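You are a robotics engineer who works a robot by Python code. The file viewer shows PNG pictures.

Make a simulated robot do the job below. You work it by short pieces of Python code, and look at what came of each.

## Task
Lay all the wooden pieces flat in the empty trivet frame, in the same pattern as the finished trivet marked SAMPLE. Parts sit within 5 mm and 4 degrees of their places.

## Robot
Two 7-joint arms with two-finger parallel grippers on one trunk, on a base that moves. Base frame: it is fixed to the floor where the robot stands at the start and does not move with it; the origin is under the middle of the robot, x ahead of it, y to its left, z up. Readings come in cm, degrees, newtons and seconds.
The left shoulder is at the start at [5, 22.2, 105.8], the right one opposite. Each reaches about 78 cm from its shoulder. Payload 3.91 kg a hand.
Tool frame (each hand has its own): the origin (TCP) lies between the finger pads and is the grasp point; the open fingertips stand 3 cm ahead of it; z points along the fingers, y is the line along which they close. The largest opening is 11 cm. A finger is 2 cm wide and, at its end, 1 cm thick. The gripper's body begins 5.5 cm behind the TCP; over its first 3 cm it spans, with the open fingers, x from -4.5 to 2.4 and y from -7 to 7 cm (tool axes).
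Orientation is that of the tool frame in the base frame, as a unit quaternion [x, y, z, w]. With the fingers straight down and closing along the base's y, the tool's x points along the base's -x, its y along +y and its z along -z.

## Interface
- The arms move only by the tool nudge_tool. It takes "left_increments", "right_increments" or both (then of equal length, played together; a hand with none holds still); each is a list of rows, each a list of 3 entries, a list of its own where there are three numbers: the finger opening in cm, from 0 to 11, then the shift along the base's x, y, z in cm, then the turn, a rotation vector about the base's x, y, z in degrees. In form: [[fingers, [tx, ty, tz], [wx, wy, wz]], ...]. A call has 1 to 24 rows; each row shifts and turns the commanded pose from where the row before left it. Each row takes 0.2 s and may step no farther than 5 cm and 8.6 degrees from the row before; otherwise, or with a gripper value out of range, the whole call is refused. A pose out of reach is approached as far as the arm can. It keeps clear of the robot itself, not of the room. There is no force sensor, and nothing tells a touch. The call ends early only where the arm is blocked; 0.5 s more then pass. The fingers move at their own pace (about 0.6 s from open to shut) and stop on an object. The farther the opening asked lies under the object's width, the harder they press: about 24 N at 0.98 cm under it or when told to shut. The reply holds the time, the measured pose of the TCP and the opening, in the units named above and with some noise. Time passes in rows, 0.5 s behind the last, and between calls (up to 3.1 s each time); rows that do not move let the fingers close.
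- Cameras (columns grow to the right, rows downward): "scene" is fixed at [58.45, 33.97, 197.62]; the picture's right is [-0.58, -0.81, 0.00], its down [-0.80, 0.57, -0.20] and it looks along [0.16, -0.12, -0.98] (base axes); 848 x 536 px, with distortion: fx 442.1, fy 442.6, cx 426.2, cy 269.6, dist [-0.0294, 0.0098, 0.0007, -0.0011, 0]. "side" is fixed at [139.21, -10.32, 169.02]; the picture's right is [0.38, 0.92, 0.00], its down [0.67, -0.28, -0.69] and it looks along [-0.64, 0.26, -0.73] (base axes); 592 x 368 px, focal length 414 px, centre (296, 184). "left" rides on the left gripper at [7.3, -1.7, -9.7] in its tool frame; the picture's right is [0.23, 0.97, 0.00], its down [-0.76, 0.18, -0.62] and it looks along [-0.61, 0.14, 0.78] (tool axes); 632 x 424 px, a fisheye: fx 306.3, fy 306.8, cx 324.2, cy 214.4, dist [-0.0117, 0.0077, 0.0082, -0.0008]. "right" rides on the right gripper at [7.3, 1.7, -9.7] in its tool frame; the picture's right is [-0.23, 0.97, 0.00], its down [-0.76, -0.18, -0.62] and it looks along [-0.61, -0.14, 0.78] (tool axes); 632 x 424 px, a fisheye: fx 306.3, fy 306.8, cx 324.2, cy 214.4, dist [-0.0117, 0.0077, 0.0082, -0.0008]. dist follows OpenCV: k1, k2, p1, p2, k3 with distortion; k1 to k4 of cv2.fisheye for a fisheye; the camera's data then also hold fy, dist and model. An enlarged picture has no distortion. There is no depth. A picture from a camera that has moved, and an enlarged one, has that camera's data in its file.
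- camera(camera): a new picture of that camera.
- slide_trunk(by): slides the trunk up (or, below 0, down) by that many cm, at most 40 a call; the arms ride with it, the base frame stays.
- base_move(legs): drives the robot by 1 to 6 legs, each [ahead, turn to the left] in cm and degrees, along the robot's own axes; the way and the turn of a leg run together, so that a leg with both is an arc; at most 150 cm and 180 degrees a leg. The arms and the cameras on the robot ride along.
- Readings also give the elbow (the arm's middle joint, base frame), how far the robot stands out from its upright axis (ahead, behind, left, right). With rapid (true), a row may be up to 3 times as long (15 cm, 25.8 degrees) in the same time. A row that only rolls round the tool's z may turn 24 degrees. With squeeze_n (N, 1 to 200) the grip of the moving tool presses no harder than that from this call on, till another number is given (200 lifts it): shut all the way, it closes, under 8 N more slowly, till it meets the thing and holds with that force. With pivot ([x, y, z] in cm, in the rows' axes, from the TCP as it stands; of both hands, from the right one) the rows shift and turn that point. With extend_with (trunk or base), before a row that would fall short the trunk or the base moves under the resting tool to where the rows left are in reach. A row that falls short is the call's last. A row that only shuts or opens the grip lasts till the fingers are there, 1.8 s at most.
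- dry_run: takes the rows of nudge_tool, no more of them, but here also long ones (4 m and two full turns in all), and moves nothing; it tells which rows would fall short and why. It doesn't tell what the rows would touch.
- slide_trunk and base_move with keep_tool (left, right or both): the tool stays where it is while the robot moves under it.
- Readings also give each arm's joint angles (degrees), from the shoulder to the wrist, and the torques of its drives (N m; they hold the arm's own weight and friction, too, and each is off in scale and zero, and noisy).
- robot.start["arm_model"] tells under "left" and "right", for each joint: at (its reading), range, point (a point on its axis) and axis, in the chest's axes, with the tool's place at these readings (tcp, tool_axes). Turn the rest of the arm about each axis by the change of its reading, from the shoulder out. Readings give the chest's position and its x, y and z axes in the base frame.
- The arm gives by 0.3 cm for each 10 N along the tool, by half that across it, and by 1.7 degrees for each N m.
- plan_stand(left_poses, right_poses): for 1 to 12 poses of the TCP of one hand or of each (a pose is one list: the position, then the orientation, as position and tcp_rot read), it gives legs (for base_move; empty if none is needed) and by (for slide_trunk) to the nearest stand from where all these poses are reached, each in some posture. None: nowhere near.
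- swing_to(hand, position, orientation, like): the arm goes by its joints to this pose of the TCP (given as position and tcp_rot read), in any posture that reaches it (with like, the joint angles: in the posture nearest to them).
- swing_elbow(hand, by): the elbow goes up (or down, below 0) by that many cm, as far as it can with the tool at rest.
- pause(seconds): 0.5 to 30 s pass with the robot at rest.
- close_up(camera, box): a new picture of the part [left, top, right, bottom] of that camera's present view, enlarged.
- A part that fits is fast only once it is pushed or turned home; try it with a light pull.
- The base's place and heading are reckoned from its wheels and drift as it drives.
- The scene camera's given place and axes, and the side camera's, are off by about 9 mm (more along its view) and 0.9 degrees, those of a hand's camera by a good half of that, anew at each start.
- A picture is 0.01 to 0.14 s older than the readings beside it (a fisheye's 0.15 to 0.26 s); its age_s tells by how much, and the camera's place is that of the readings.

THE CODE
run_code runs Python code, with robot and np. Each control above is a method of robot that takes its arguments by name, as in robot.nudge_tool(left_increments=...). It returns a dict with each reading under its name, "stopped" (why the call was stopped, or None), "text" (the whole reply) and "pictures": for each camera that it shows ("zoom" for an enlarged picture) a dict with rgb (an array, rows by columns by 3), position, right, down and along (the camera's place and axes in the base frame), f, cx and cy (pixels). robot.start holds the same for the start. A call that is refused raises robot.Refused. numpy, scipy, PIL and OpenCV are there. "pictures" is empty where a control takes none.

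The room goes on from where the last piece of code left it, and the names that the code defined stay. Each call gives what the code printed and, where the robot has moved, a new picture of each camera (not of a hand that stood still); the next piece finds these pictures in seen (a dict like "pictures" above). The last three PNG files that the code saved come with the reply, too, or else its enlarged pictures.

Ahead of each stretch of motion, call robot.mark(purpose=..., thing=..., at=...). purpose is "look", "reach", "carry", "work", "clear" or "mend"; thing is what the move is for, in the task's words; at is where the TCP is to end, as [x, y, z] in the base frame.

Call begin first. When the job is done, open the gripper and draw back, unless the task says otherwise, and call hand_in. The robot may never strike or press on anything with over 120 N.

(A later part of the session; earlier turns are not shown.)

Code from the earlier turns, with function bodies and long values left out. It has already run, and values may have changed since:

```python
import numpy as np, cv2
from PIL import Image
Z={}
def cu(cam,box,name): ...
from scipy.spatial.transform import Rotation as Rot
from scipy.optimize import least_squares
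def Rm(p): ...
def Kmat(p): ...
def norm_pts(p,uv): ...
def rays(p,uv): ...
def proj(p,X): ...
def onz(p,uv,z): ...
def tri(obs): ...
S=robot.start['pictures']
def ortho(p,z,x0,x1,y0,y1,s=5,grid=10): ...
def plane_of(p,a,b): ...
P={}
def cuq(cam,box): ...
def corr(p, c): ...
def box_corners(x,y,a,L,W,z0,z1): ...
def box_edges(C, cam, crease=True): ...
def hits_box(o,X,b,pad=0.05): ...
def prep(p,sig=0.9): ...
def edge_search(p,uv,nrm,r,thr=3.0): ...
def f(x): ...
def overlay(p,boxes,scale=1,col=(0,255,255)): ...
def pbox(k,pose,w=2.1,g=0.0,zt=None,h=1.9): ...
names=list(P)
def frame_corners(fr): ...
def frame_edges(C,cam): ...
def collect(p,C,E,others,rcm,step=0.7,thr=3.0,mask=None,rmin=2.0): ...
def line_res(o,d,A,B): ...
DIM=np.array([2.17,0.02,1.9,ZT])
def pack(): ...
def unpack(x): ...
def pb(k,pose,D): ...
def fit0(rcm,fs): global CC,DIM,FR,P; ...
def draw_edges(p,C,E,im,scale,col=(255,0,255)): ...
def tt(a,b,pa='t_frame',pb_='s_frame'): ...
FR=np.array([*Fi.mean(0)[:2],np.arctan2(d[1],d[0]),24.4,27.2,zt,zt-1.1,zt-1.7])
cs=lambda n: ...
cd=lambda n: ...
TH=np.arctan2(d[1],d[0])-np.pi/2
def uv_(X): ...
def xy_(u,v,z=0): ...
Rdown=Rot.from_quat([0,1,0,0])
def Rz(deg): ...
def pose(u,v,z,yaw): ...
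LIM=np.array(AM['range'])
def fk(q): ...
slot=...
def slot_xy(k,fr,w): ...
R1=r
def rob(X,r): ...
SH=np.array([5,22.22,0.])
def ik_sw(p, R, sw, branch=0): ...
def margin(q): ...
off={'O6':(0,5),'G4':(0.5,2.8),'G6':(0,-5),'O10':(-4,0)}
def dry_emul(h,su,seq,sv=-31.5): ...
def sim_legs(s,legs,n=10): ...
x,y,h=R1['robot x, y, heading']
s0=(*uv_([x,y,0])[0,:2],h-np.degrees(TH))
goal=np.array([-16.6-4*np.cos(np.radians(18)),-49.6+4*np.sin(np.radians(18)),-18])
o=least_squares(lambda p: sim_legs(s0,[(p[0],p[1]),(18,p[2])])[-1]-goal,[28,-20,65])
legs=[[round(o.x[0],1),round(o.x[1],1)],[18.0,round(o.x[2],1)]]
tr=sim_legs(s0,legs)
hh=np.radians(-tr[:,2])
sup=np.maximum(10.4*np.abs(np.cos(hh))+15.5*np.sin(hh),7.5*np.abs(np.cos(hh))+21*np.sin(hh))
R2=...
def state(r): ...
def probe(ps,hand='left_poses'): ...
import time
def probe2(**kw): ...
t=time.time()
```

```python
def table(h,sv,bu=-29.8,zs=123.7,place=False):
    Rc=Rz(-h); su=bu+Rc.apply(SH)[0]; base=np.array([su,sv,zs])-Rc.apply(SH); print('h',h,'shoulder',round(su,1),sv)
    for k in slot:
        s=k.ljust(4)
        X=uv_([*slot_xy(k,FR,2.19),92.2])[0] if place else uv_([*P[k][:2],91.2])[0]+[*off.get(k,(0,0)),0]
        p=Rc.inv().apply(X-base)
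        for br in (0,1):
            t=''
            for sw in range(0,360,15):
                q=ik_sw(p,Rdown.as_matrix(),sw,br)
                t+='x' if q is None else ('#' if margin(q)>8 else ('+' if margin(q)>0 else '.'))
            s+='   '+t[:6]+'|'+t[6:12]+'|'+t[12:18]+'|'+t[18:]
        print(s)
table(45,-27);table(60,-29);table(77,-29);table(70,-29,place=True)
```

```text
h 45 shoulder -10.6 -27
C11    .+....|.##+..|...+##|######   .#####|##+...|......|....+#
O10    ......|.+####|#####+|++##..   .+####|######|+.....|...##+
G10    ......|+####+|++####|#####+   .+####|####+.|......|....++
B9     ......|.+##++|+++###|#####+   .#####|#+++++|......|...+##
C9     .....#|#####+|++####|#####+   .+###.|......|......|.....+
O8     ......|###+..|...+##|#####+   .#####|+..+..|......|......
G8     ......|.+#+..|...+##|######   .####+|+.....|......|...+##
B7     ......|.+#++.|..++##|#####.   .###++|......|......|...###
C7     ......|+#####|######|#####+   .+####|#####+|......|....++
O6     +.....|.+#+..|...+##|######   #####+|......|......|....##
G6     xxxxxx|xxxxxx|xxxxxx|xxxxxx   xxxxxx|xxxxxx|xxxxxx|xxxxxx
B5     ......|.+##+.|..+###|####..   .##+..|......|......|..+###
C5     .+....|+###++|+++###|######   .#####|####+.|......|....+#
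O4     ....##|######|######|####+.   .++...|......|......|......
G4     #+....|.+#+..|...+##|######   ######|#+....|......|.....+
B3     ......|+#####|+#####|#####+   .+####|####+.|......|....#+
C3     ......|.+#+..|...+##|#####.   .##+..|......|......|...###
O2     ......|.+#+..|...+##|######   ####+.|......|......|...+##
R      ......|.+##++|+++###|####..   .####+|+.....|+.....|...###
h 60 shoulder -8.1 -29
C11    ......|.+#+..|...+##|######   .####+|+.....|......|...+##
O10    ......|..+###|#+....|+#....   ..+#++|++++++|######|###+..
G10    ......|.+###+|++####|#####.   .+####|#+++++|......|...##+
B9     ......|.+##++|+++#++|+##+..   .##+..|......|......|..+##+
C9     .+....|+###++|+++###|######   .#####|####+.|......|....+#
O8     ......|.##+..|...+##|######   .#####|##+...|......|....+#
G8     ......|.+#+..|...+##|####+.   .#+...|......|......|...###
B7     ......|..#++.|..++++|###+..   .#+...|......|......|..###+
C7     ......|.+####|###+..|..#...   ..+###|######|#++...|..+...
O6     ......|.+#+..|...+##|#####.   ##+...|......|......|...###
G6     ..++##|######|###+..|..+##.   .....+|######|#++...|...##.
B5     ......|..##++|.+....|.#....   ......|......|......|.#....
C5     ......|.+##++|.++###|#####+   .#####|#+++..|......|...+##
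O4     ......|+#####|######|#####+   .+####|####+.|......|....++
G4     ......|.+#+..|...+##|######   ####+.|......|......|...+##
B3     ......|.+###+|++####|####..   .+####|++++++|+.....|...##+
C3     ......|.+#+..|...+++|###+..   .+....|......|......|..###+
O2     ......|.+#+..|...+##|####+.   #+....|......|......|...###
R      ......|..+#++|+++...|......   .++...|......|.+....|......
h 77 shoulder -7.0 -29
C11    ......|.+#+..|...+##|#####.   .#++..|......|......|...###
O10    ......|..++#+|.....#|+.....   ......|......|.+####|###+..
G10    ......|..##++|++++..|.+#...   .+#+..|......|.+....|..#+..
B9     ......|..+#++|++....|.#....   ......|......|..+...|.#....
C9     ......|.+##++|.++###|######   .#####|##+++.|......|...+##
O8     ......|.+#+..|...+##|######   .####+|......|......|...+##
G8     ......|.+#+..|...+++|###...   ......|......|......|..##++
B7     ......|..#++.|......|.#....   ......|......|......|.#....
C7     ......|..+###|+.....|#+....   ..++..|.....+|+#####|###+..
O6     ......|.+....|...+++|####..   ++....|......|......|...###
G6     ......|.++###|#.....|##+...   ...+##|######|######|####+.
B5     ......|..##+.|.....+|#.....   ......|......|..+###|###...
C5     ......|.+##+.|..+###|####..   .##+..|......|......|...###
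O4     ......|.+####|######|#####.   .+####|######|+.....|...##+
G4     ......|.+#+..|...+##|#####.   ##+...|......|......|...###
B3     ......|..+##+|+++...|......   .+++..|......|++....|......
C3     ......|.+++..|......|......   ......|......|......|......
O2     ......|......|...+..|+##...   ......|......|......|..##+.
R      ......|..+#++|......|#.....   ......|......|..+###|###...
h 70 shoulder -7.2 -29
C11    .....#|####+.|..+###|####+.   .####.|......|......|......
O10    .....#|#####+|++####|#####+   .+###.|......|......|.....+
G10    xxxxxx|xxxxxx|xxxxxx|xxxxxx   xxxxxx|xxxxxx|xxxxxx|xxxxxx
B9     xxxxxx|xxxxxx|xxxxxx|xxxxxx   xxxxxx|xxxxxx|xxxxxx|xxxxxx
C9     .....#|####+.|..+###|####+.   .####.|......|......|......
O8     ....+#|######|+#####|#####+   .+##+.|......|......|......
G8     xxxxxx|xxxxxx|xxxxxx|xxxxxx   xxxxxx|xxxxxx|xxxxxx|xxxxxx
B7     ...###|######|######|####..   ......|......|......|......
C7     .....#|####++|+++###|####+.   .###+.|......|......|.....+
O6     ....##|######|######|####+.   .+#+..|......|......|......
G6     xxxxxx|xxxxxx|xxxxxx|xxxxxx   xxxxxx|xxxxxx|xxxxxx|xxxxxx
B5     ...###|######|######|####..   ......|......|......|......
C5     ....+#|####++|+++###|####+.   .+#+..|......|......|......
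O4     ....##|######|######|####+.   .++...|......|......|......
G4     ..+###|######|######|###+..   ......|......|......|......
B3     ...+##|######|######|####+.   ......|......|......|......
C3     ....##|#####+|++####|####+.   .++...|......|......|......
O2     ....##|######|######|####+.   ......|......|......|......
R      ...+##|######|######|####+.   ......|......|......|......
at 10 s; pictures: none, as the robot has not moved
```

```python
# grip plan: pick direction (deg, bench frame) of the grip offset, its size, direction it takes in the frame, camera side (+1 = same side as offset), pitch lean, roll lean at placing
GP={'C11':(0,0.0,-90,-1,0,0),'O10':(180,3,180,1,0,0),'G10':(0,4.5,90,-1,0,18),'B9':(180,2.1,180,1,0,6),'C9':(90,0,90,1,0,0),'O8':(180,0,180,1,0,0),'G8':(0,3,90,-1,0,13),'B7':(180,2,180,1,0,0),
'C7':(180,1,90,1,0,0),'O6':(90,4.5,180,1,0,0),'G6':(-90,4,90,1,10,6),'B5':(-90,1,180,1,0,0),'C5':(180,0,90,1,0,0),'O4':(90,1,180,-1,0,0),'G4':(90,2,90,1,0,3),'B3':(180,0,180,1,0,0),'C3':(180,0,90,1,0,0),'O2':(180,0,180,1,0,0),'R':(180,0,180,1,0,0)}
order=list(slot)
def wrap(a): return (a+180)%360-180
def near_dir(axis,want): return want+((axis-want+90)%180-90)
def dirv(a): return np.array([np.cos(np.radians(a)),np.sin(np.radians(a)),0])
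def toolR(camdir,offdir,pitch):
    R=Rz(camdir+180)*Rdown
    return Rot.from_rotvec(np.cross([0,0,1],dirv(offdir))*np.radians(pitch))*R
def bench_poses(k):
    d0,s,d1,cs_,pit,rol=GP[k]
    a0=near_dir(np.degrees(P[k][2]-TH),d0); a1=near_dir(np.degrees(FR[2]-TH)+(90 if slot[k][2]=='v' else 0),d1)
    R0=toolR(a0+(0 if cs_>0 else 180),a0,pit); R1_=toolR(a1+(0 if cs_>0 else 180),a1,pit)
    lean=np.array([-1,0,0]) if slot[k][2]=='v' else np.array([0,1,0])
    R1_=Rot.from_rotvec(np.cross([0,0,1],lean)*np.radians(rol))*R1_
    t0=uv_([*P[k][:2],88.2])[0]+s*dirv(a0); t1=uv_([*slot_xy(k,FR,2.19),89.2])[0]+s*dirv(a1)
    return t0-3*R0.as_matrix()[:,2],R0,t1-3*R1_.as_matrix()[:,2],R1_
def dry_seq(h,sv,seq,r0,bu=-29.8):
    Rc=Rz(-h); base=np.array([bu+Rc.apply(SH)[0],sv,123.6])-Rc.apply(SH)
    hd=r0['robot x, y, heading'][2]; ch=np.array(r0['chest position']); T=Rz(hd)*Rc.inv()
    cur=np.array(r0['left_position']); cr=Rot.from_quat(r0['left_tcp_rot']); rows=[]
    for X,R in seq:
        p=ch+T.apply(X-base); R=T*R
        rows.append([4.0,(p-cur).round(2).tolist(),np.degrees((R*cr.inv()).as_rotvec()).round(2).tolist()]); cur=p; cr=R
    return robot.dry_run(left_increments=rows)['text']
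up=np.array([0,0,1.])
for h in (45,55,65):
    print('== h',h)
    for k in order:
        p0,R0,p1,R1_=bench_poses(k); mid=np.array([34,-30,98.]); Rm_=Rot.from_rotvec((R1_*R0.inv()).as_rotvec()*0.6)*R0
        t=dry_seq(h,-28,[(np.array([36,-40,110.]),Rz(-30)*Rdown),(mid,Rz(-20)*Rdown),(p0+4*up,R0),(p0,R0),(p0+4*up,R0),(mid,Rm_),(p1+3*up,R1_),(p1,R1_),(p1+3*up,R1_),(mid,Rm_)],R2)
        print(k,t[:330].replace('\n',' | '))
```

```text
== h 45
C11 every row is in reach
O10 every row is in reach
G10 left hand would fall short: row 7, 8, 9 (row 7: the arm is stretched; short by 1.1 cm and 2.0 degrees; another posture of the arm reaches the last pose; with extend_with the robot looks for a place from which the rows are in reach)
B9 left hand would fall short: row 7, 8 (row 7: the arm is stretched; short by 0.4 cm and 0.0 degrees; another posture of the arm reaches the last pose; with extend_with the robot looks for a place from which the rows are in reach)
C9 every row is in reach
O8 every row is in reach
G8 left hand would fall short: row 7, 8, 9 (row 7: the arm is stretched; short by 1.3 cm and 2.0 degrees; another posture of the arm reaches the last pose; with extend_with the robot looks for a place from which the rows are in reach)
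B7 left hand would fall short: row 7, 8, 9 (row 7: the arm is stretched; short by 0.5 cm and 0.0 degrees; another posture of the arm reaches the last pose; with extend_with the robot looks for a place from which the rows are in reach)
C7 every row is in reach
O6 every row is in reach
G6 left hand would fall short: row 8 (row 8: the arm is stretched; short by 2.9 cm and 0.0 degrees; another posture of the arm reaches the last pose; with extend_with the robot looks for a place from which the rows are in reach)
B5 left hand would fall short: row 8 (row 8: the arm is stretched; short by 3.0 cm and 0.0 degrees; another posture of the arm reaches the last pose; with extend_with the robot looks for a place from which the rows are in reach)
C5 every row is in reach
O4 left hand would fall short: row 6, 7, 8, 9, 10 (row 6: joint 7 at its end (1 is at the shoulder); short by 4.7 cm and 11.0 degrees; another posture of the arm reaches the last pose; with extend_with the robot looks for a place from which the rows are in reach)
G4 left hand would fall short: row 7, 8, 9 (row 7: the arm is stretched; short by 1.0 cm and 0.0 degrees; another posture of the arm reaches the last pose; with extend_with the robot looks for a place from which the rows are in reach)
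B3 left hand would fall short: row 8 (row 8: the arm is stretched; short by 1.8 cm and 0.0 degrees; another posture of the arm reaches the last pose; with extend_with the robot looks for a place from which the rows are in reach)
C3 every row is in reach
O2 every row is in reach
R every row is in reach
== h 55
C11 every row is in reach
O10 every row is in reach
G10 every row is in reach
B9 every row is in reach
C9 every row is in reach
O8 every row is in reach
G8 every row is in reach
B7 every row is in reach
C7 every row is in reach
O6 left hand would fall short: row 3, 5 (row 3: joint 2, 4 at its end (1 is at the shoulder); short by 1.6 cm and 4.0 degrees; another posture of the arm reaches the last pose; with extend_with the robot looks for a place from which the rows are in reach)
G6 every row is in reach
B5 left hand would fall short: row 7, 8, 9, 10 (row 7: joint 1, 5 at its end (1 is at the shoulder); short by 6.5 cm and 9.0 degrees; another posture of the arm reaches the last pose; with extend_with the robot looks for a place from which the rows are in reach)
C5 every row is in reach
O4 left hand would fall short: row 6, 7, 8, 9, 10 (row 6: joint 1, 3, 7 at its end (1 is at the shoulder); short by 3.1 cm and 8.0 degrees; another posture of the arm reaches the last pose; with extend_with the robot looks for a place from which the rows are in reach)
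G4 every row is in reach
B3 every row is in reach
C3 every row is in reach
O2 every row is in reach
R every row is in reach
== h 65
C11 every row is in reach
O10 every row is in reach
G10 every row is in reach
B9 every row is in reach
C9 every row is in reach
O8 every row is in reach
G8 every row is in reach
B7 left hand would fall short: row 7, 8, 9 (row 7: joint 1, 5 at its end (1 is at the shoulder); short by 4.3 cm and 0.0 degrees; another posture of the arm reaches the last pose; with extend_with the robot looks for a place from which the rows are in reach)
C7 every row is in reach
O6 left hand would fall short: row 3, 5 (row 3: joint 2, 4 at its end (1 is at the shoulder); short by 3.6 cm and 8.0 degrees; another posture of the arm reaches the last pose; with extend_with the robot looks for a place from which the rows are in reach)
G6 every row is in reach
B5 left hand would fall short: row 3, 4, 5, 7, 8, 9 (row 3: joint 2, 5 at its end (1 is at the shoulder); short by 4.9 cm and 11.0 degrees; another posture of the arm reaches the last pose; with extend_with the robot looks for a place from which the rows are in reach)
C5 every row is in reach
O4 left hand would fall short: row 6, 7, 8, 9, 10 (row 6: joint 6, 7 at its end (1 is at the shoulder); short by 2.3 cm and 6.0 degrees; another posture of the arm reaches the last pose; with extend_with the robot looks for a place from which the rows are in reach)
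G4 left hand would fall short: row 3, 5 (row 3: joint 2, 4 at its end (1 is at the shoulder); short by 0.5 cm and 1.0 degrees; another posture of the arm reaches the last pose; with extend_with the robot looks for a place from which the rows are in reach)
B3 every row is in reach
C3 left hand would fall short: row 8 (row 8: joint 1 at its end (1 is at the shoulder); short by 0.5 cm and 0.0 degrees; another posture of the arm reaches the last pose; with extend_with the robot looks for a place from which the rows are in reach)
O2 every row is in reach
R left hand would fall short: row 7, 8, 9 (row 7: joint 1 at its end (1 is at the shoulder); short by 1.7 cm and 0.0 degrees; another posture of the arm reaches the last pose; with extend_with the robot looks for a place from which the rows are in reach)
at 10 s; pictures: scene, side
```

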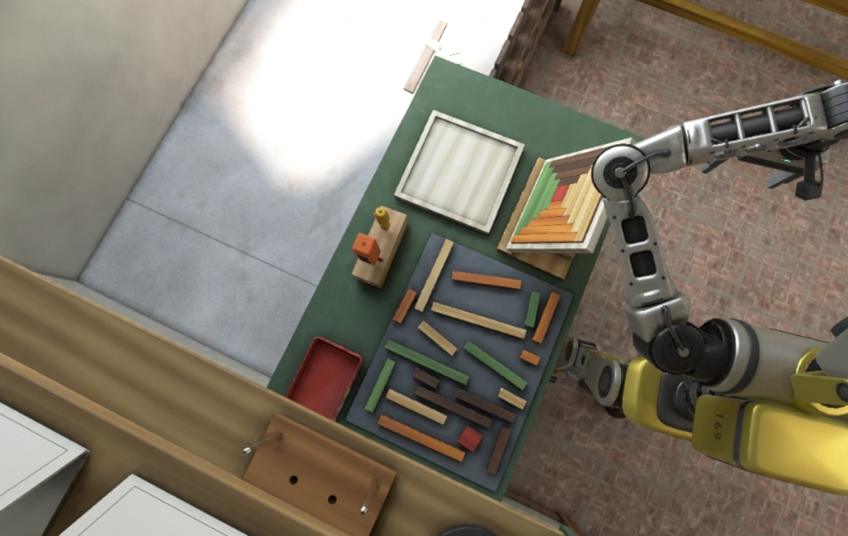

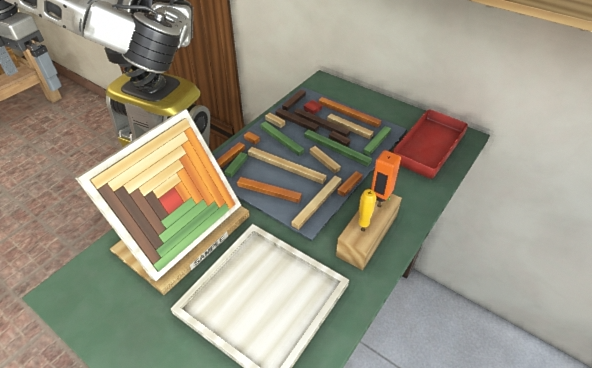

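```python
legs=[[0,-10.7],[20.3,0],[0,35.5]]
e=sim_legs(state(R2),legs)[-1]; print(e)
hp=e[:2]+Rz(e[2]).apply([37.9,13.8,0])[:2]
robot.mark(purpose='reach',thing='wooden pieces',at=xy_(hp[0],hp[1],126.6).round(1).tolist())
R3=robot.base_move(legs=legs); print(R3['text']); print(state(R3))
```

```text
[-29.82 -38.66 -54.98]
clock: 14.8
left_position: [68.84, -32.03, 126.6]
left_tcp_rot: [0.212, 0.977, -0.001, 0.0]
left_width: 11.0
left_joint angles: [109.1, 35.4, -71.1, 101.0, 113.0, -115.2, 73.4]
left_joint torques: [11.63, -1.74, 4.86, -1.02, 0.11, -0.17, 0.0]
left_elbow: [70.61, -6.26, 132.73]
right_position: [55.89, -58.51, 131.45]
right_tcp_rot: [0.212, 0.977, -0.001, 0.001]
right_width: 11.01
right_joint angles: [122.0, 37.6, -79.5, 95.5, -59.0, 115.4, -112.4]
right_joint torques: [9.56, -1.77, 5.15, -2.23, -0.05, -0.01, 0.0]
right_elbow: [36.06, -74.7, 137.31]
trunk travel left (down, up): [-47.9, 0.3]
robot x, y, heading: [28.37, -28.57, -24.5]
stands out: [42.4, 29.3, 44.7, 45.4]
chest position: [28.69, -28.73, 123.74]
chest axes: [[0.9099, -0.4147, 0.0], [0.4147, 0.9099, -0.0002], [0.0, 0.0001, 1.0]]
(np.float64(-29.74300076306196), np.float64(-38.97732552324941), np.float64(-54.7810613739072))
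at 15 s; pictures: scene, right, left, side
```

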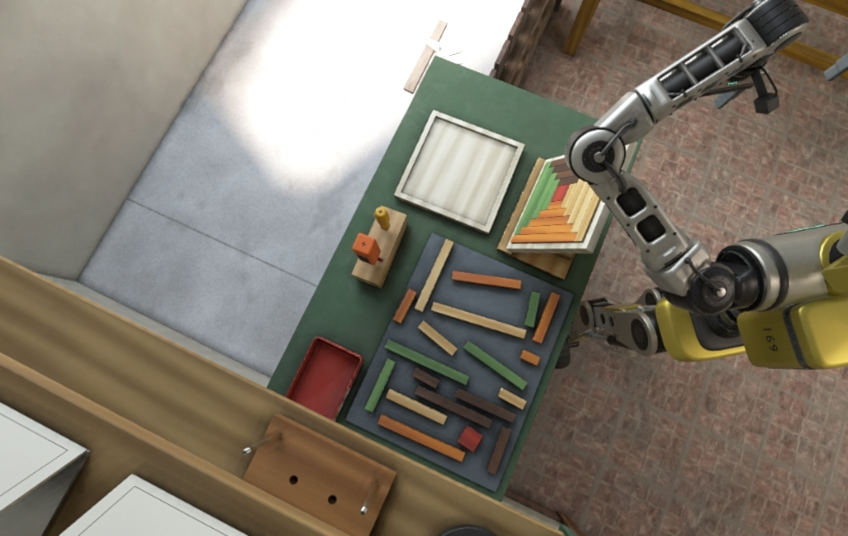

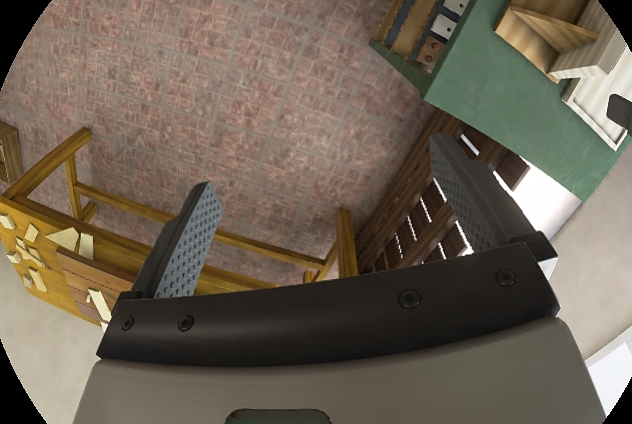

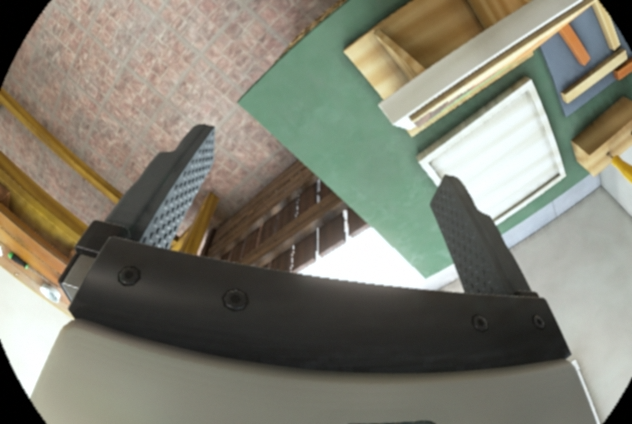

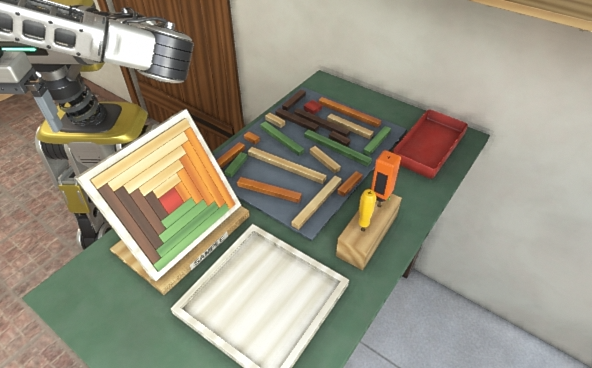

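```python
r=robot.camera(camera='left'); print(list(r)); print(r['text'])
t=time.time()
L=[robot.camera(camera='left')['pictures']['left'] for i in range(8)]
print(time.time()-t); print(np.array([[*p['position'],*p['along']*57.3] for p in L]))
cu('left',[405,10,632,237],'l_fr')
cu('left',[120,110,260,250],'l_f1')
cu('left',[400,160,540,300],'l_f2')
```

```text
['stopped', 'text', 'taken', 'pictures']
taken
3.635906219482422
[[ 61.54 -30.47 136.43  34.97  -6.94 -44.86]
 [ 61.54 -30.47 136.43  34.97  -6.94 -44.86]
 [ 61.54 -30.47 136.43  34.97  -6.94 -44.86]
 [ 61.54 -30.47 136.43  34.97  -6.94 -44.86]
 [ 61.54 -30.47 136.43  34.97  -6.94 -44.86]
 [ 61.54 -30.47 136.43  34.97  -6.94 -44.86]
 [ 61.54 -30.47 136.43  34.97  -6.94 -44.86]
 [ 61.54 -30.47 136.43  34.97  -6.94 -44.86]]
l_fr (632, 632, 3) {'position': array([ 61.54, -30.47, 136.43]), 'right': array([0.2 , 0.98, 0.  ]), 'down': array([ 0.77, -0.15,  0.62]), 'along': array([ 0.61, -0.12, -0.78]), 'f': 279.7, 'cx': 32.0, 'cy': 599.7, 'age_s': 0.224}
l_f1 (632, 632, 3) {'position': array([ 61.54, -30.47, 136.43]), 'right': array([0.2 , 0.98, 0.  ]), 'down': array([ 0.77, -0.15,  0.62]), 'along': array([ 0.61, -0.12, -0.78]), 'f': 1024.3, 'cx': 850.6, 'cy': 462.0, 'age_s': 0.224}
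l_f2 (632, 632, 3) {'position': array([ 61.54, -30.47, 136.43]), 'right': array([0.2 , 0.98, 0.  ]), 'down': array([ 0.77, -0.15,  0.62]), 'along': array([ 0.61, -0.12, -0.78]), 'f': 1002.6, 'cx': -253.7, 'cy': 249.5, 'age_s': 0.224}
at 15 s; pictures: l_fr.png, l_f1.png, l_f2.png
```

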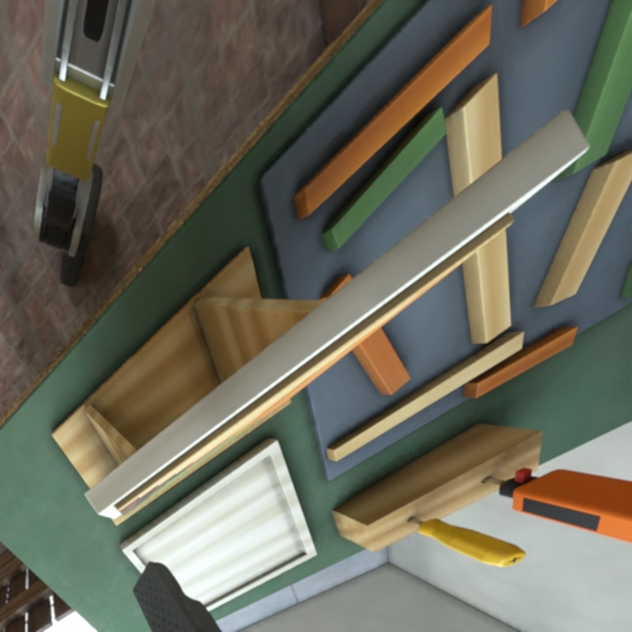

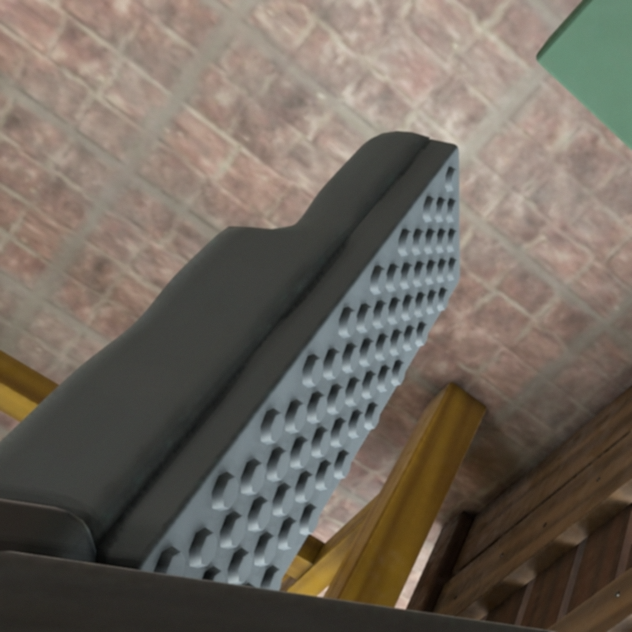

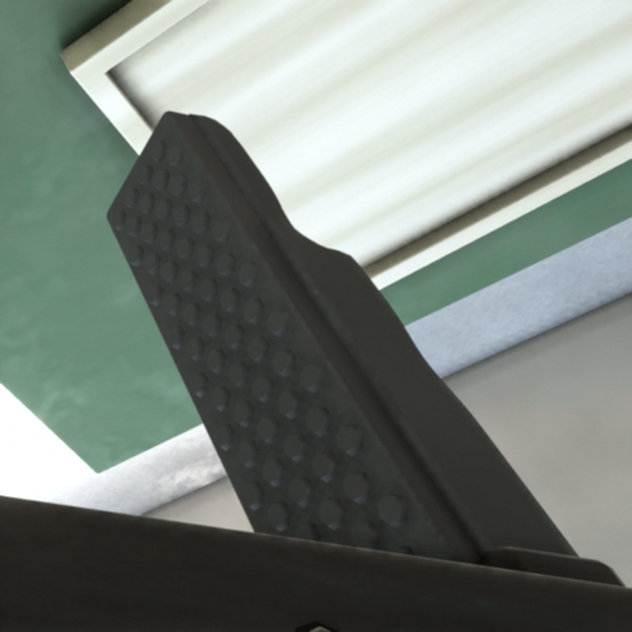

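```python
def tcp(r,side='left'): return np.array(r[side+'_position']),Rot.from_quat(r[side+'_tcp_rot'])
def cam_in_tool(p,r):
    t,R=tcp(r); q=dict(p); q['position']=R.inv().apply(p['position']-t)
    for k in ('right','down','along'): q[k]=R.inv().apply(p[k])
    return q
q1=cam_in_tool(Z['l_f1'],R3); q2=cam_in_tool(Z['l_f2'],R3)
np.set_printoptions(precision=3)
print(q1['position'],Rm(q1)); print(cam_in_tool(S['left'],robot.start)['position'],Rm(cam_in_tool(S['left'],robot.start)))
print(onz(q1,[(458,147),(459,279),(428,138),(385,133)],3)); print(onz(q2,[(167,112),(107,214),(188,114),(222,124)],3))
def ony(p,uv,y):
    d=rays(p,uv); o=p['position']; return o+d*((y-o[1])/d[:,1])[:,None]
print(ony(q1,[(458,147),(459,279),(140,568),(275,588)],-5.55)); print(ony(q2,[(167,112),(107,214),(460,563),(253,532)],5.55))
```

```text
[ 7.286 -1.625 -9.83 ] [[ 0.228  0.974 -0.003]
 [-0.763  0.176 -0.622]
 [-0.605  0.144  0.783]]
[ 7.3  -1.63 -9.79] [[ 0.228  0.974 -0.001]
 [-0.763  0.178 -0.622]
 [-0.606  0.142  0.783]]
[[ 1.261 -5.351  3.   ]
 [-0.684 -5.345  3.   ]
 [ 1.295 -5.723  3.   ]
 [ 1.238 -6.254  3.   ]]
[[ 1.29   6.198  3.   ]
 [-0.637  6.168  3.   ]
 [ 1.329  6.517  3.   ]
 [ 1.287  7.096  3.   ]]
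[[ 0.939 -5.55   3.685]
 [-1.123 -5.55   3.706]
 [ 0.842 -5.55  -4.317]
 [-1.229 -5.55  -2.541]]
[[ 1.787  5.55   1.937]
 [-0.008  5.55   1.982]
 [ 1.806  5.55  -5.118]
 [-0.089  5.55  -3.492]]
at 15 s; pictures: none, as the robot has not moved
```

```python
# state of the world model (frame W)
PZ={k:DIM[3] for k in names}   # top height of each piece
def pbx(k): return pbox(k,P[k],DIM[0],DIM[1],PZ[k],DIM[2])
CAM_T=np.array([7.3,-1.66,-9.75]); _q=cam_in_tool(S['left'],robot.start); CAM_R=Rot.from_matrix(Rm(_q).T)
CAL=np.r_[np.zeros(5),[-0.45,-0.38,0.33],np.zeros(3)]   # t(3),psi,scale, hand-eye t(3), r(3)
CEN=np.array([75.,5.,88.8])
def w2r(X,R=None,cal=None):
    c=CAL if cal is None else cal; G=Rot.from_rotvec([0,0,c[3]]); Y=G.apply(np.array(X)-CEN)*(1+c[4])+CEN+c[:3]
    return Y if R is None else (Y,G*R)
def r2w(X,R=None,cal=None):
    c=CAL if cal is None else cal; G=Rot.from_rotvec([0,0,-c[3]]); Y=G.apply(np.array(X)-CEN-c[:3])/(1+c[4])+CEN
    return Y if R is None else (Y,G*R)
def he(cal=None):
    c=CAL if cal is None else cal; return CAM_T+c[5:8],Rot.from_rotvec(c[8:11])*CAM_R
def cam_pred(t,R,cal=None):
    ht,hr=he(cal); return r2w(t+R.apply(ht),R*hr,cal)
def setcam(p,o,R):
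    q=dict(p); M=R.as_matrix(); q['position']=np.array(o); q['right'],q['down'],q['along']=M[:,0],M[:,1],M[:,2]; return q
def hand_mask(o,Rc,width):
    ht,hr=he(); Rt=Rc*hr.inv(); t=o-Rt.apply(ht)
    B=[(0,sg*(width/2+0.9),0,2.5,2.2,-6,3.1) for sg in (1,-1)]+[(-1,0,0,7.6,20,-9,-5.2)]
    def m(X):
        Y=Rt.inv().apply(X-t); ok=np.ones(len(X),bool)
        for b in B: ok&=~hits_box(ht,Y,b,0.1)
        return ok
    return m
def in_fov(o,Rc):
    q=setcam(S['left'],o,Rc)
    def m(X):
        uv=proj(q,X); return (uv[:,0]>0)&(uv[:,0]<632)&(uv[:,1]>0)&(uv[:,1]<424)
    return m
def scene_obs(q,rcm,mask=None,skip=(),extra=(),step=0.6,only=None):
    bx={k:pbx(k) for k in names if k not in skip}; A=[];B=[];UV=[];K=[]
    for k in bx:
        if only is not None and k not in only: continue
        C=box_corners(*bx[k]); uv=proj(q,C)
        if ((C-q['position'])@q['along']).max()<2 or uv[:,0].max()<0 or uv[:,1].max()<0 or uv[:,0].min()>q['rgb'].shape[1] or uv[:,1].min()>q['rgb'].shape[0]: continue
        oth=[b for kk,b in bx.items() if kk!=k and np.hypot(b[0]-bx[k][0],b[1]-bx[k][1])<25]+list(extra)
        if k in placed: oth=oth+frame_walls()
        for i,j,uv,t,g in collect(q,C,box_edges(C,q['position']),oth,rcm,step,mask=mask):
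            A+=[C[i]]*len(uv);B+=[C[j]]*len(uv);UV+=list(uv);K+=[k]*len(uv)
    if only is None or 'F' in only:
        C=frame_corners(FR)
        for i,j,uv,t,g in collect(q,C,frame_edges(C,q['position']),[bx[k] for k in placed if k in bx]+list(extra),rcm,step,mask=mask):
            A+=[C[i]]*len(uv);B+=[C[j]]*len(uv);UV+=list(uv);K+=['F']*len(uv)
    return np.array(A).reshape(-1,3),np.array(B).reshape(-1,3),np.array(UV).reshape(-1,2),K
def frame_walls():
    x,y,a,si,so,zt,zf,zb=FR; out=[]
    for n in range(4):
        b=a+n*np.pi/2; out.append((x+np.cos(b)*(si+so)/4,y+np.sin(b)*(si+so)/4,b,(so-si)/2-0.25,so,zb,zt-0.12))
    return out
placed=[]
def rob_(r,fs): r=r/fs; return np.sign(r)*np.sqrt(np.log1p(r**2))
def fit_view(pics,o,Rc,width,skip=(),extra=(),sched=((0.5,0.15),(0.3,0.08),(0.15,0.03),(0.1,0.02)),prior=(1.0,1.5),verbose=True):
    o0,R0=o.copy(),Rc
    for rcm,fs in sched:
        hm=hand_mask(o,Rc,width); fm=in_fov(o,Rc); A=[];B=[];N=[]
        for p in pics:
            prep(p); a,b,uv,K=scene_obs(setcam(p,o,Rc),rcm,lambda X:hm(X)&fm(X),skip,extra)
            if len(uv): A.append(a);B.append(b); n=np.c_[norm_pts(p,uv),np.ones(len(uv))]; N.append(n/np.linalg.norm(n,axis=1)[:,None])
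        A,B,N=map(np.concatenate,(A,B,N))
        def f(x):
            return np.r_[rob_(line_res(o0+x[:3],(Rot.from_rotvec(x[3:])*R0).apply(N),A,B),fs)*0.5,x[:3]/prior[0],np.degrees(x[3:])/prior[1]]
        s=least_squares(f,np.r_[o-o0,(Rc*R0.inv()).as_rotvec()],x_scale=[1,1,1,.03,.03,.03])
        o,Rc=o0+s.x[:3],Rot.from_rotvec(s.x[3:])*R0
    res=np.abs(line_res(o,Rc.apply(N),A,B)); cov=np.linalg.inv(s.jac.T@s.jac)
    if verbose: print('view n',len(A),'med',round(np.median(res),4),'inl',round((res<0.04).mean(),2),'d',s.x[:3],np.degrees(s.x[3:]),'sd',np.sqrt(np.diag(cov))*[1,1,1,57,57,57])
    return o,Rc,cov
def show(p,name,extra=(),skip=(),scale=1.4):
    im=overlay(p,[pbx(k) for k in names if k not in skip]+list(extra),scale); C=frame_corners(FR)
    Image.fromarray(draw_edges(p,C,frame_edges(C,p['position']),im,scale)).save(name)
o,Rc=cam_pred(*tcp(R3))
C=frame_corners(FR)[:4]; print(proj(setcam(Z['l_fr'],o,Rc),C))
pics=[Z['l_f2'],cuq('left',[410,70,580,230]),cuq('left',[530,10,625,120])]
o2,Rc2,cov=fit_view(pics,o,Rc,11,sched=((1.2,0.4),(0.7,0.2),(0.4,0.1),(0.2,0.04),(0.15,0.03)))
show(setcam(pics[1],o2,Rc2),'a.png'); show(setcam(pics[2],o2,Rc2),'b.png')
```

```text
[[324.656 554.551]
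 [285.257 438.493]
 [127.477 549.851]
 [189.201 624.69 ]]
view n 504 med 0.0351 inl 0.55 d [1.565 1.624 1.01 ] [-1.096  1.521 -0.384] sd [0.072 0.098 0.108 0.101 0.05  0.066]
at 15 s; pictures: a.png, b.png
```

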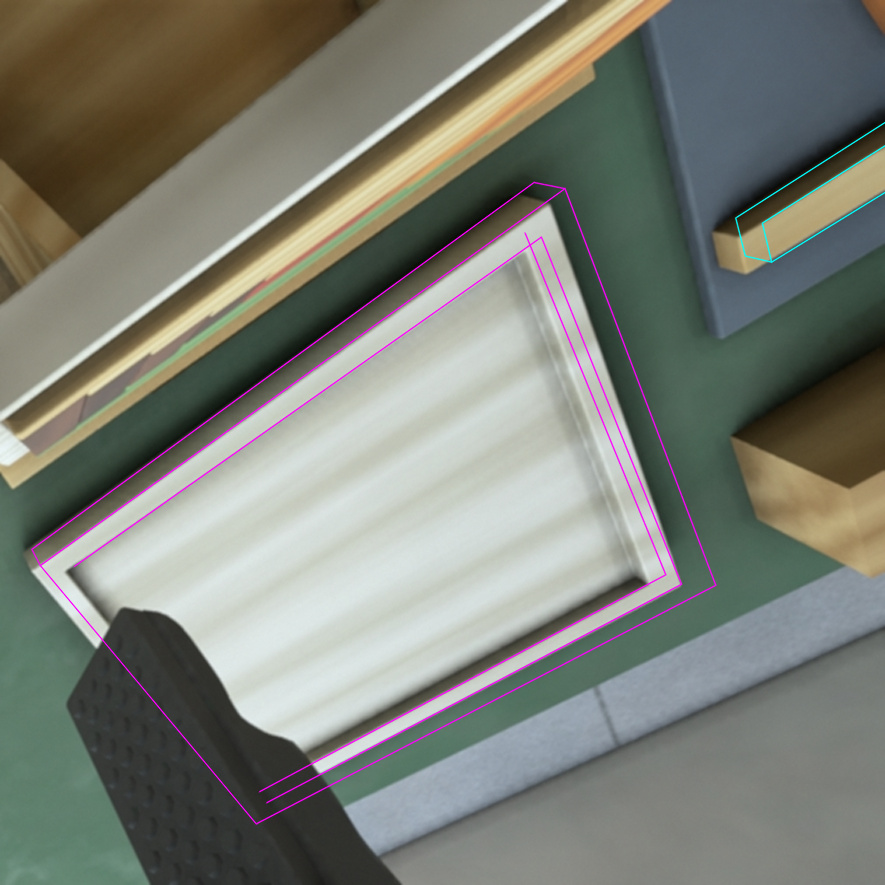

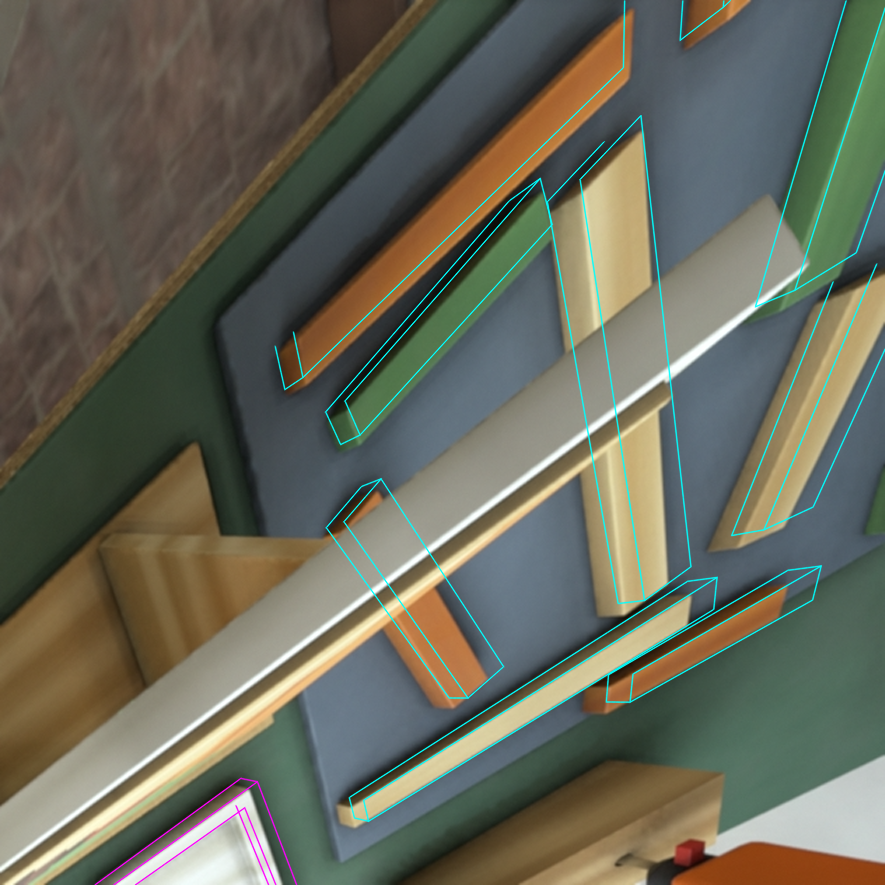

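```python
C=frame_corners(FR)
uvm=np.array([(680,584),(551,205),(31,567)])/1.4
def f(x):
    c=CAL.copy(); c[[0,1,3,2]]=x; o,Rc=cam_pred(*tcp(R3),c)
    return np.r_[(proj(setcam(pics[1],o,Rc),C[:3])-uvm).ravel(),x[3]*2]
s=least_squares(f,np.zeros(4)); print(s.x,s.fun); CAL[[0,1,3,2]]=s.x
o,Rc=cam_pred(*tcp(R3))
o2,Rc2,cov=fit_view(pics,o,Rc,11,sched=((0.3,0.1),(0.2,0.04),(0.15,0.03)))
show(setcam(pics[1],o2,Rc2),'a.png'); show(setcam(pics[2],o2,Rc2),'b.png')
```

```text
[ 0.15  -0.673 -0.008 -0.558] [ 0.565  2.017 -1.358 -1.384  1.169 -0.118 -1.116]
view n 846 med 0.0165 inl 0.9 d [-0.516  0.2   -0.694] [ 0.259 -0.541 -0.36 ] sd [0.035 0.042 0.046 0.044 0.023 0.03 ]
at 15 s; pictures: a.png, b.png
```

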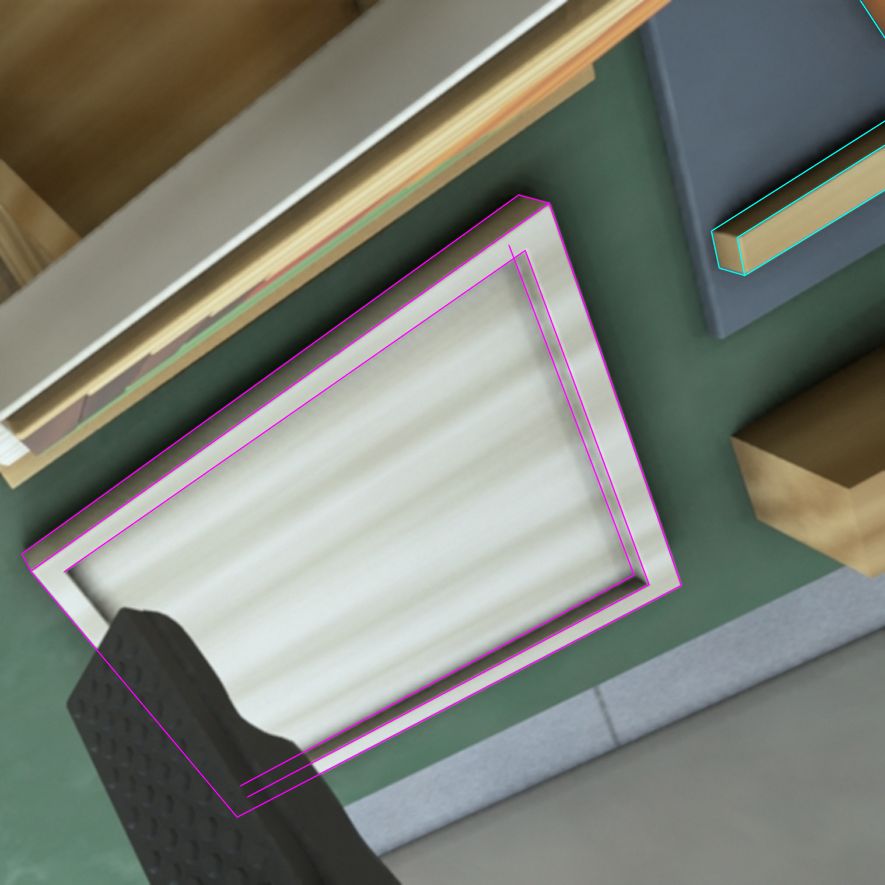

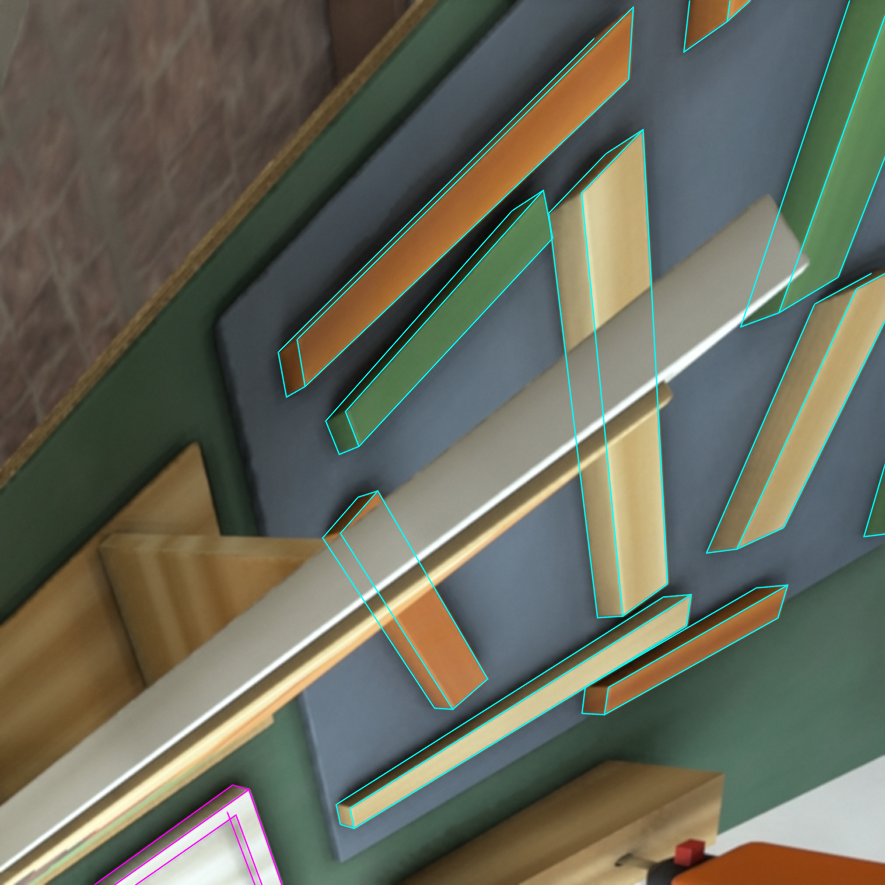

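```python
from scipy.spatial.transform import Slerp
VIEWS=[]
def add_view(r,o,Rc,cov,tag=''): VIEWS.append(dict(t=tcp(r)[0],R=tcp(r)[1],o=o,Rc=Rc,cov=cov,tag=tag))
CAL0=np.r_[np.zeros(5),[-0.45,-0.38,0.33],np.zeros(3)]; CALS=np.r_[3,3,1,0.05,0.01,0.2,0.2,0.2,np.radians([.5,.5,.5])]
def solve_cal(verbose=True,extra=None):
    global CAL
    def res(c,v):
        o,Rc=cam_pred(v['t'],v['R'],c); return np.r_[v['o']-o,(v['Rc']*Rc.inv()).as_rotvec()]
    Ws=[np.linalg.cholesky(np.linalg.inv(v['cov']*4+np.diag([.05**2]*3+[np.radians(.12)**2]*3))).T for v in VIEWS]
    def f(c): return np.concatenate([Wm@res(c,v) for Wm,v in zip(Ws,VIEWS)]+[(c-CAL0)/CALS]+([extra(c)] if extra else []))
    s=least_squares(f,CAL,x_scale=CALS,loss='soft_l1',f_scale=2); CAL=s.x
    if verbose:
        print('cal t',CAL[:3],'psi',np.degrees(CAL[3]).round(3),'s',CAL[4].round(4),'he',CAL[5:8],np.degrees(CAL[8:]))
        for v in VIEWS[-verbose if verbose is not True else 0:]: print('  ',v['tag'],res(CAL,v)*[1,1,1,57.3,57.3,57.3])
add_view(R3,o2,Rc2,cov,'stand'); solve_cal()
# bench frame -> robot frame
def b2r(X,R=None):
    Xw=xy_(*X); return w2r(Xw) if R is None else w2r(Xw,Rz(np.degrees(TH))*R)
def r2b(X): return uv_(r2w(X))
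CMD=list(tcp(R3)); LAST=R3; GRIP=11.0
def smooth_path(wps,blend=4.0,vmax=4.6,wmax=8.3,nmin=3,ease=2.0):
    # wps: [(pos,Rot)], first = present command. Corners are rounded; speed eases in and out.
    Pp=np.array([w[0] for w in wps]); dR=[(wps[i+1][1]*wps[i][1].inv()).as_rotvec() for i in range(len(wps)-1)]; L=np.linalg.norm(np.diff(Pp,axis=0),axis=1)
    bl=[0]+[min(blend[i-1] if np.ndim(blend) else blend,0.5*L[i-1] if i>1 else 0.8*L[i-1],0.5*L[i] if i<len(L)-1 else 0.8*L[i])for i in range(1,len(L))]+[0]
    def at(i,f): return Pp[i]+f*(Pp[i+1]-Pp[i]),Rot.from_rotvec(dR[i]*f)*wps[i][1]
    D=[]
    for i in range(len(L)):
        f0=bl[i]/max(L[i],1e-6); f1=1-bl[i+1]/max(L[i],1e-6)
        D+=[at(i,f) for f in np.linspace(f0,f1,40)]
        if i<len(L)-1 and bl[i+1]>0:
            a=at(i,f1); c=at(i+1,bl[i+1]/L[i+1]); b=wps[i+1]; ra=(a[1]*b[1].inv()).as_rotvec(); rc=(c[1]*b[1].inv()).as_rotvec()
            D+=[((1-t)**2*a[0]+2*t*(1-t)*b[0]+t*t*c[0],Rot.from_rotvec((1-t)**2*ra+t*t*rc)*b[1]) for t in np.linspace(0,1,20)[1:-1]]
    X=np.array([d[0] for d in D]); RR=Rot.concatenate([d[1] for d in D])
    ds=np.maximum(np.linalg.norm(np.diff(X,axis=0),axis=1)/vmax,np.degrees((RR[1:]*RR[:-1].inv()).magnitude())/wmax)+1e-7
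    s=np.r_[0,np.cumsum(ds)]
    for n in range(nmin,200):
        w=np.minimum(1,np.minimum(np.arange(n)+0.6,n-np.arange(n)-0.4)/ease)
        if w.sum()>=s[-1]: break
    si=np.clip(np.cumsum(w)/w.sum()*s[-1],0,s[-1])
    Ri=Slerp(s,RR)(si)
    return [(np.array([np.interp(x,s,X[:,c]) for c in range(3)]),Ri[i]) for i,x in enumerate(si)]
def to_rows(poses,grips):
    rows=[]; p,R=CMD
    for (p1,R1_),g in zip(poses,grips):
        rows.append([float(g),(p1-p).round(4).tolist(),np.degrees((R1_*R.inv()).as_rotvec()).round(4).tolist()]); p,R=p1,R1_
    return rows
def chest(r=None):
    r=r or LAST; return np.array(r['chest position']),Rot.from_matrix(np.array(r['chest axes']).T)
def jac(q):
    p,R,pts,axs=fk(q); return p,R,np.r_[np.cross(axs,p-pts).T/100,axs.T]
def sim_ik(q,poses,sub=4,p0=None):
    c,Rc=chest(); out=[]; q=np.array(q,float); prev=p0 or CMD
    for p1,R1_ in poses:
        dr=(R1_*prev[1].inv()).as_rotvec()
        for f in np.arange(1,sub+1)/sub:
            pt=Rc.inv().apply(prev[0]+f*(p1-prev[0])-c); Rt=Rc.inv()*Rot.from_rotvec(dr*f)*prev[1]
            for it in range(3):
                p,R,J=jac(q); e=np.r_[(pt-p)/100,(Rt*Rot.from_matrix(R).inv()).as_rotvec()]
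                dq=J.T@np.linalg.solve(J@J.T+1e-4*np.eye(6),e); q=np.clip(q+np.degrees(dq),LIM[:,0],LIM[:,1])
        prev=(p1,R1_); out.append(q.copy())
    return out
# obstacles in bench frame: (name, centre, half sizes, Rot)
tilt=np.degrees(np.arctan2(22.1-8.6,112.7-89.5)); Rs=Rot.from_euler('y',-tilt,degrees=True)
OB=[('sample',np.array([15.35,-45.75,101.1])+Rs.apply([-0.85,0,0]),np.array([1.3,13.6,13.6]),Rs),('stand',np.array([14.8,-45.9,87.6]),np.array([9.5,14.2,1.0]),Rot.identity()),
('brace',np.array([12.5,-45.9,93]),np.array([5,10,6]),Rot.identity()),
('block',np.array([51.3,-19.5,89.7]),np.array([4.2,10.3,3]),Rot.identity()),('yellow',np.array([51.5,-23.8,99]),np.array([1.7,1.7,7.2]),Rot.identity()),('orange',np.array([50.9,-15.2,100.5]),np.array([3.2,3.0,8.6]),Rot.identity()),
('shelf',np.array([30,27,150]),np.array([80,13,19.]),Rot.identity()),('wall',np.array([0,43,100]),np.array([150,5,100.]),Rot.identity()),('tray',np.array([50,23,89]),np.array([8.5,13,2.5]),Rot.identity())]
def sdist(X,ob):
    d=np.abs(ob[3].inv().apply(X-ob[1]))-ob[2]; return np.linalg.norm(np.maximum(d,0),axis=1)+np.minimum(d.max(1),0)
def grid(x,y,z): return np.array(np.meshgrid(x,y,z)).reshape(3,-1).T
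HAND=np.r_[grid([-4.5,2.4],np.linspace(-7,7,5),[-5.5,-8.5]),grid([-4,4],[-7,0,7],[-11,-14]),grid([5.5,9.6],[-4,0.5],[-8,-12]),grid([-1,1],[-3,3],[3,-2])]
def clearance(poses,qs,held=None):
    c,Rc=chest(); best={}
    for n,((p,R),q) in enumerate(zip(poses,qs)):
        _,_,pts,_=fk(q); A=Rc.apply(pts)+c
        parts={'upper':(np.linspace(A[1],A[3],12),4.8),'fore':(np.linspace(A[3],A[5],12),4.8),'wrist':(np.linspace(A[5],A[6],3),5.5),'hand':(R.apply(HAND)+p,0)}
        if held is not None: parts['piece']=(R.apply(held)+p,0)
        for nm,(X,rad) in parts.items():
            B=r2b(X)
            for ob in OB:
                d=sdist(B,ob).min()-rad
                if d<best.get((nm,ob[0]),(99,))[0]: best[(nm,ob[0])]=(round(float(d),1),n)
            if nm in('upper','fore'):
                d=(B[:,2]-rad-89).min()
                if d<best.get((nm,'table'),(99,))[0]: best[(nm,'table')]=(round(float(d),1),n)
    return sorted([(v,k) for k,v in best.items()])[:4]
def swivel(q):
    _,_,pts,_=fk(q); n=pts[5]-SH; n/=np.linalg.norm(n); u_=up-n[2]*n; u_/=np.linalg.norm(u_); e=pts[3]-SH
    return np.degrees(np.arctan2(e@np.cross(u_,n),e@u_))
def check(poses,grips=None,held=None,dry=True):
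    qs=sim_ik(LAST['left_joint angles'],poses); print('rows',len(poses),'sim q',qs[-1].round(0),'sw',[int(swivel(q)) for q in qs[::3]],int(swivel(qs[-1])),'clear',clearance(poses,qs,held))
    if dry:
        rows=to_rows(poses,grips if grips is not None else [GRIP]*len(poses))
        while len(rows)>24:
            poses=poses[1::2] if len(poses)%2==0 else poses[::2]; rows=to_rows(poses,[GRIP]*len(poses))
        t=robot.dry_run(left_increments=rows)['text']; print(t); return t.startswith('every')
def mark(purpose,thing,p): robot.mark(purpose=purpose,thing=thing,at=[round(float(x),1) for x in p])
LOG=[]
def run(poses,grips,**kw):
    global CMD,LAST,GRIP
    for i in range(0,len(poses),24):
        ps=poses[i:i+24]; gs=grips[i:i+24]; q0=LAST['left_joint angles']; c0=list(CMD)
        r=robot.nudge_tool(left_increments=to_rows(ps,gs),**kw); LAST=r; GRIP=gs[-1]; LOG.append((q0,c0,ps,r['left_joint angles']))
        CMD=list(ps[-1]); t,R=tcp(r)
        print('at',r2b(t)[0].round(2),'err',(t-CMD[0]).round(2),np.degrees((R*CMD[1].inv()).as_rotvec()).round(2),'w',r['left_width'],'q',r['left_joint angles'],'sw',int(swivel(r['left_joint angles'])),'chest z',r['chest position'][2],'t',r['clock'])
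        if r['stopped'] is not None:
            print('STOPPED',r['stopped']); CMD=[t,R]; return False
    return True
def camR(bearing): return Rz(bearing+180)*Rdown
a0=near_dir(np.degrees(P['C11'][2]-TH),180); X=uv_([*P['C11'][:2],0])[0]
wps=[tuple(CMD),b2r([24,-46,123],camR(140)),b2r([27,-24,108],camR(170)),b2r([X[0],X[1],96.5],camR(a0))]
path=smooth_path(wps,blend=10); check(path)
```

```text
cal t [ 0.438 -0.763  0.092] psi -0.063 s 0.0007 he [-0.447 -0.378  0.334] [-0.427 -0.365 -0.014]
   stand [-0.002 -0.004 -0.01   0.02  -0.032  0.002]
rows 17 sim q [ 109.  143. -108.  114.   74.  -91.   36.] sw [98, 101, 104, 107, 104, 99] 99 clear [((9.0, 3), ('hand', 'sample')), ((9.7, 3), ('upper', 'sample')), ((12.2, 11), ('hand', 'brace')), ((14.4, 13), ('wrist', 'sample'))]
every row is in reach
at 15 s; pictures: scene, side
```

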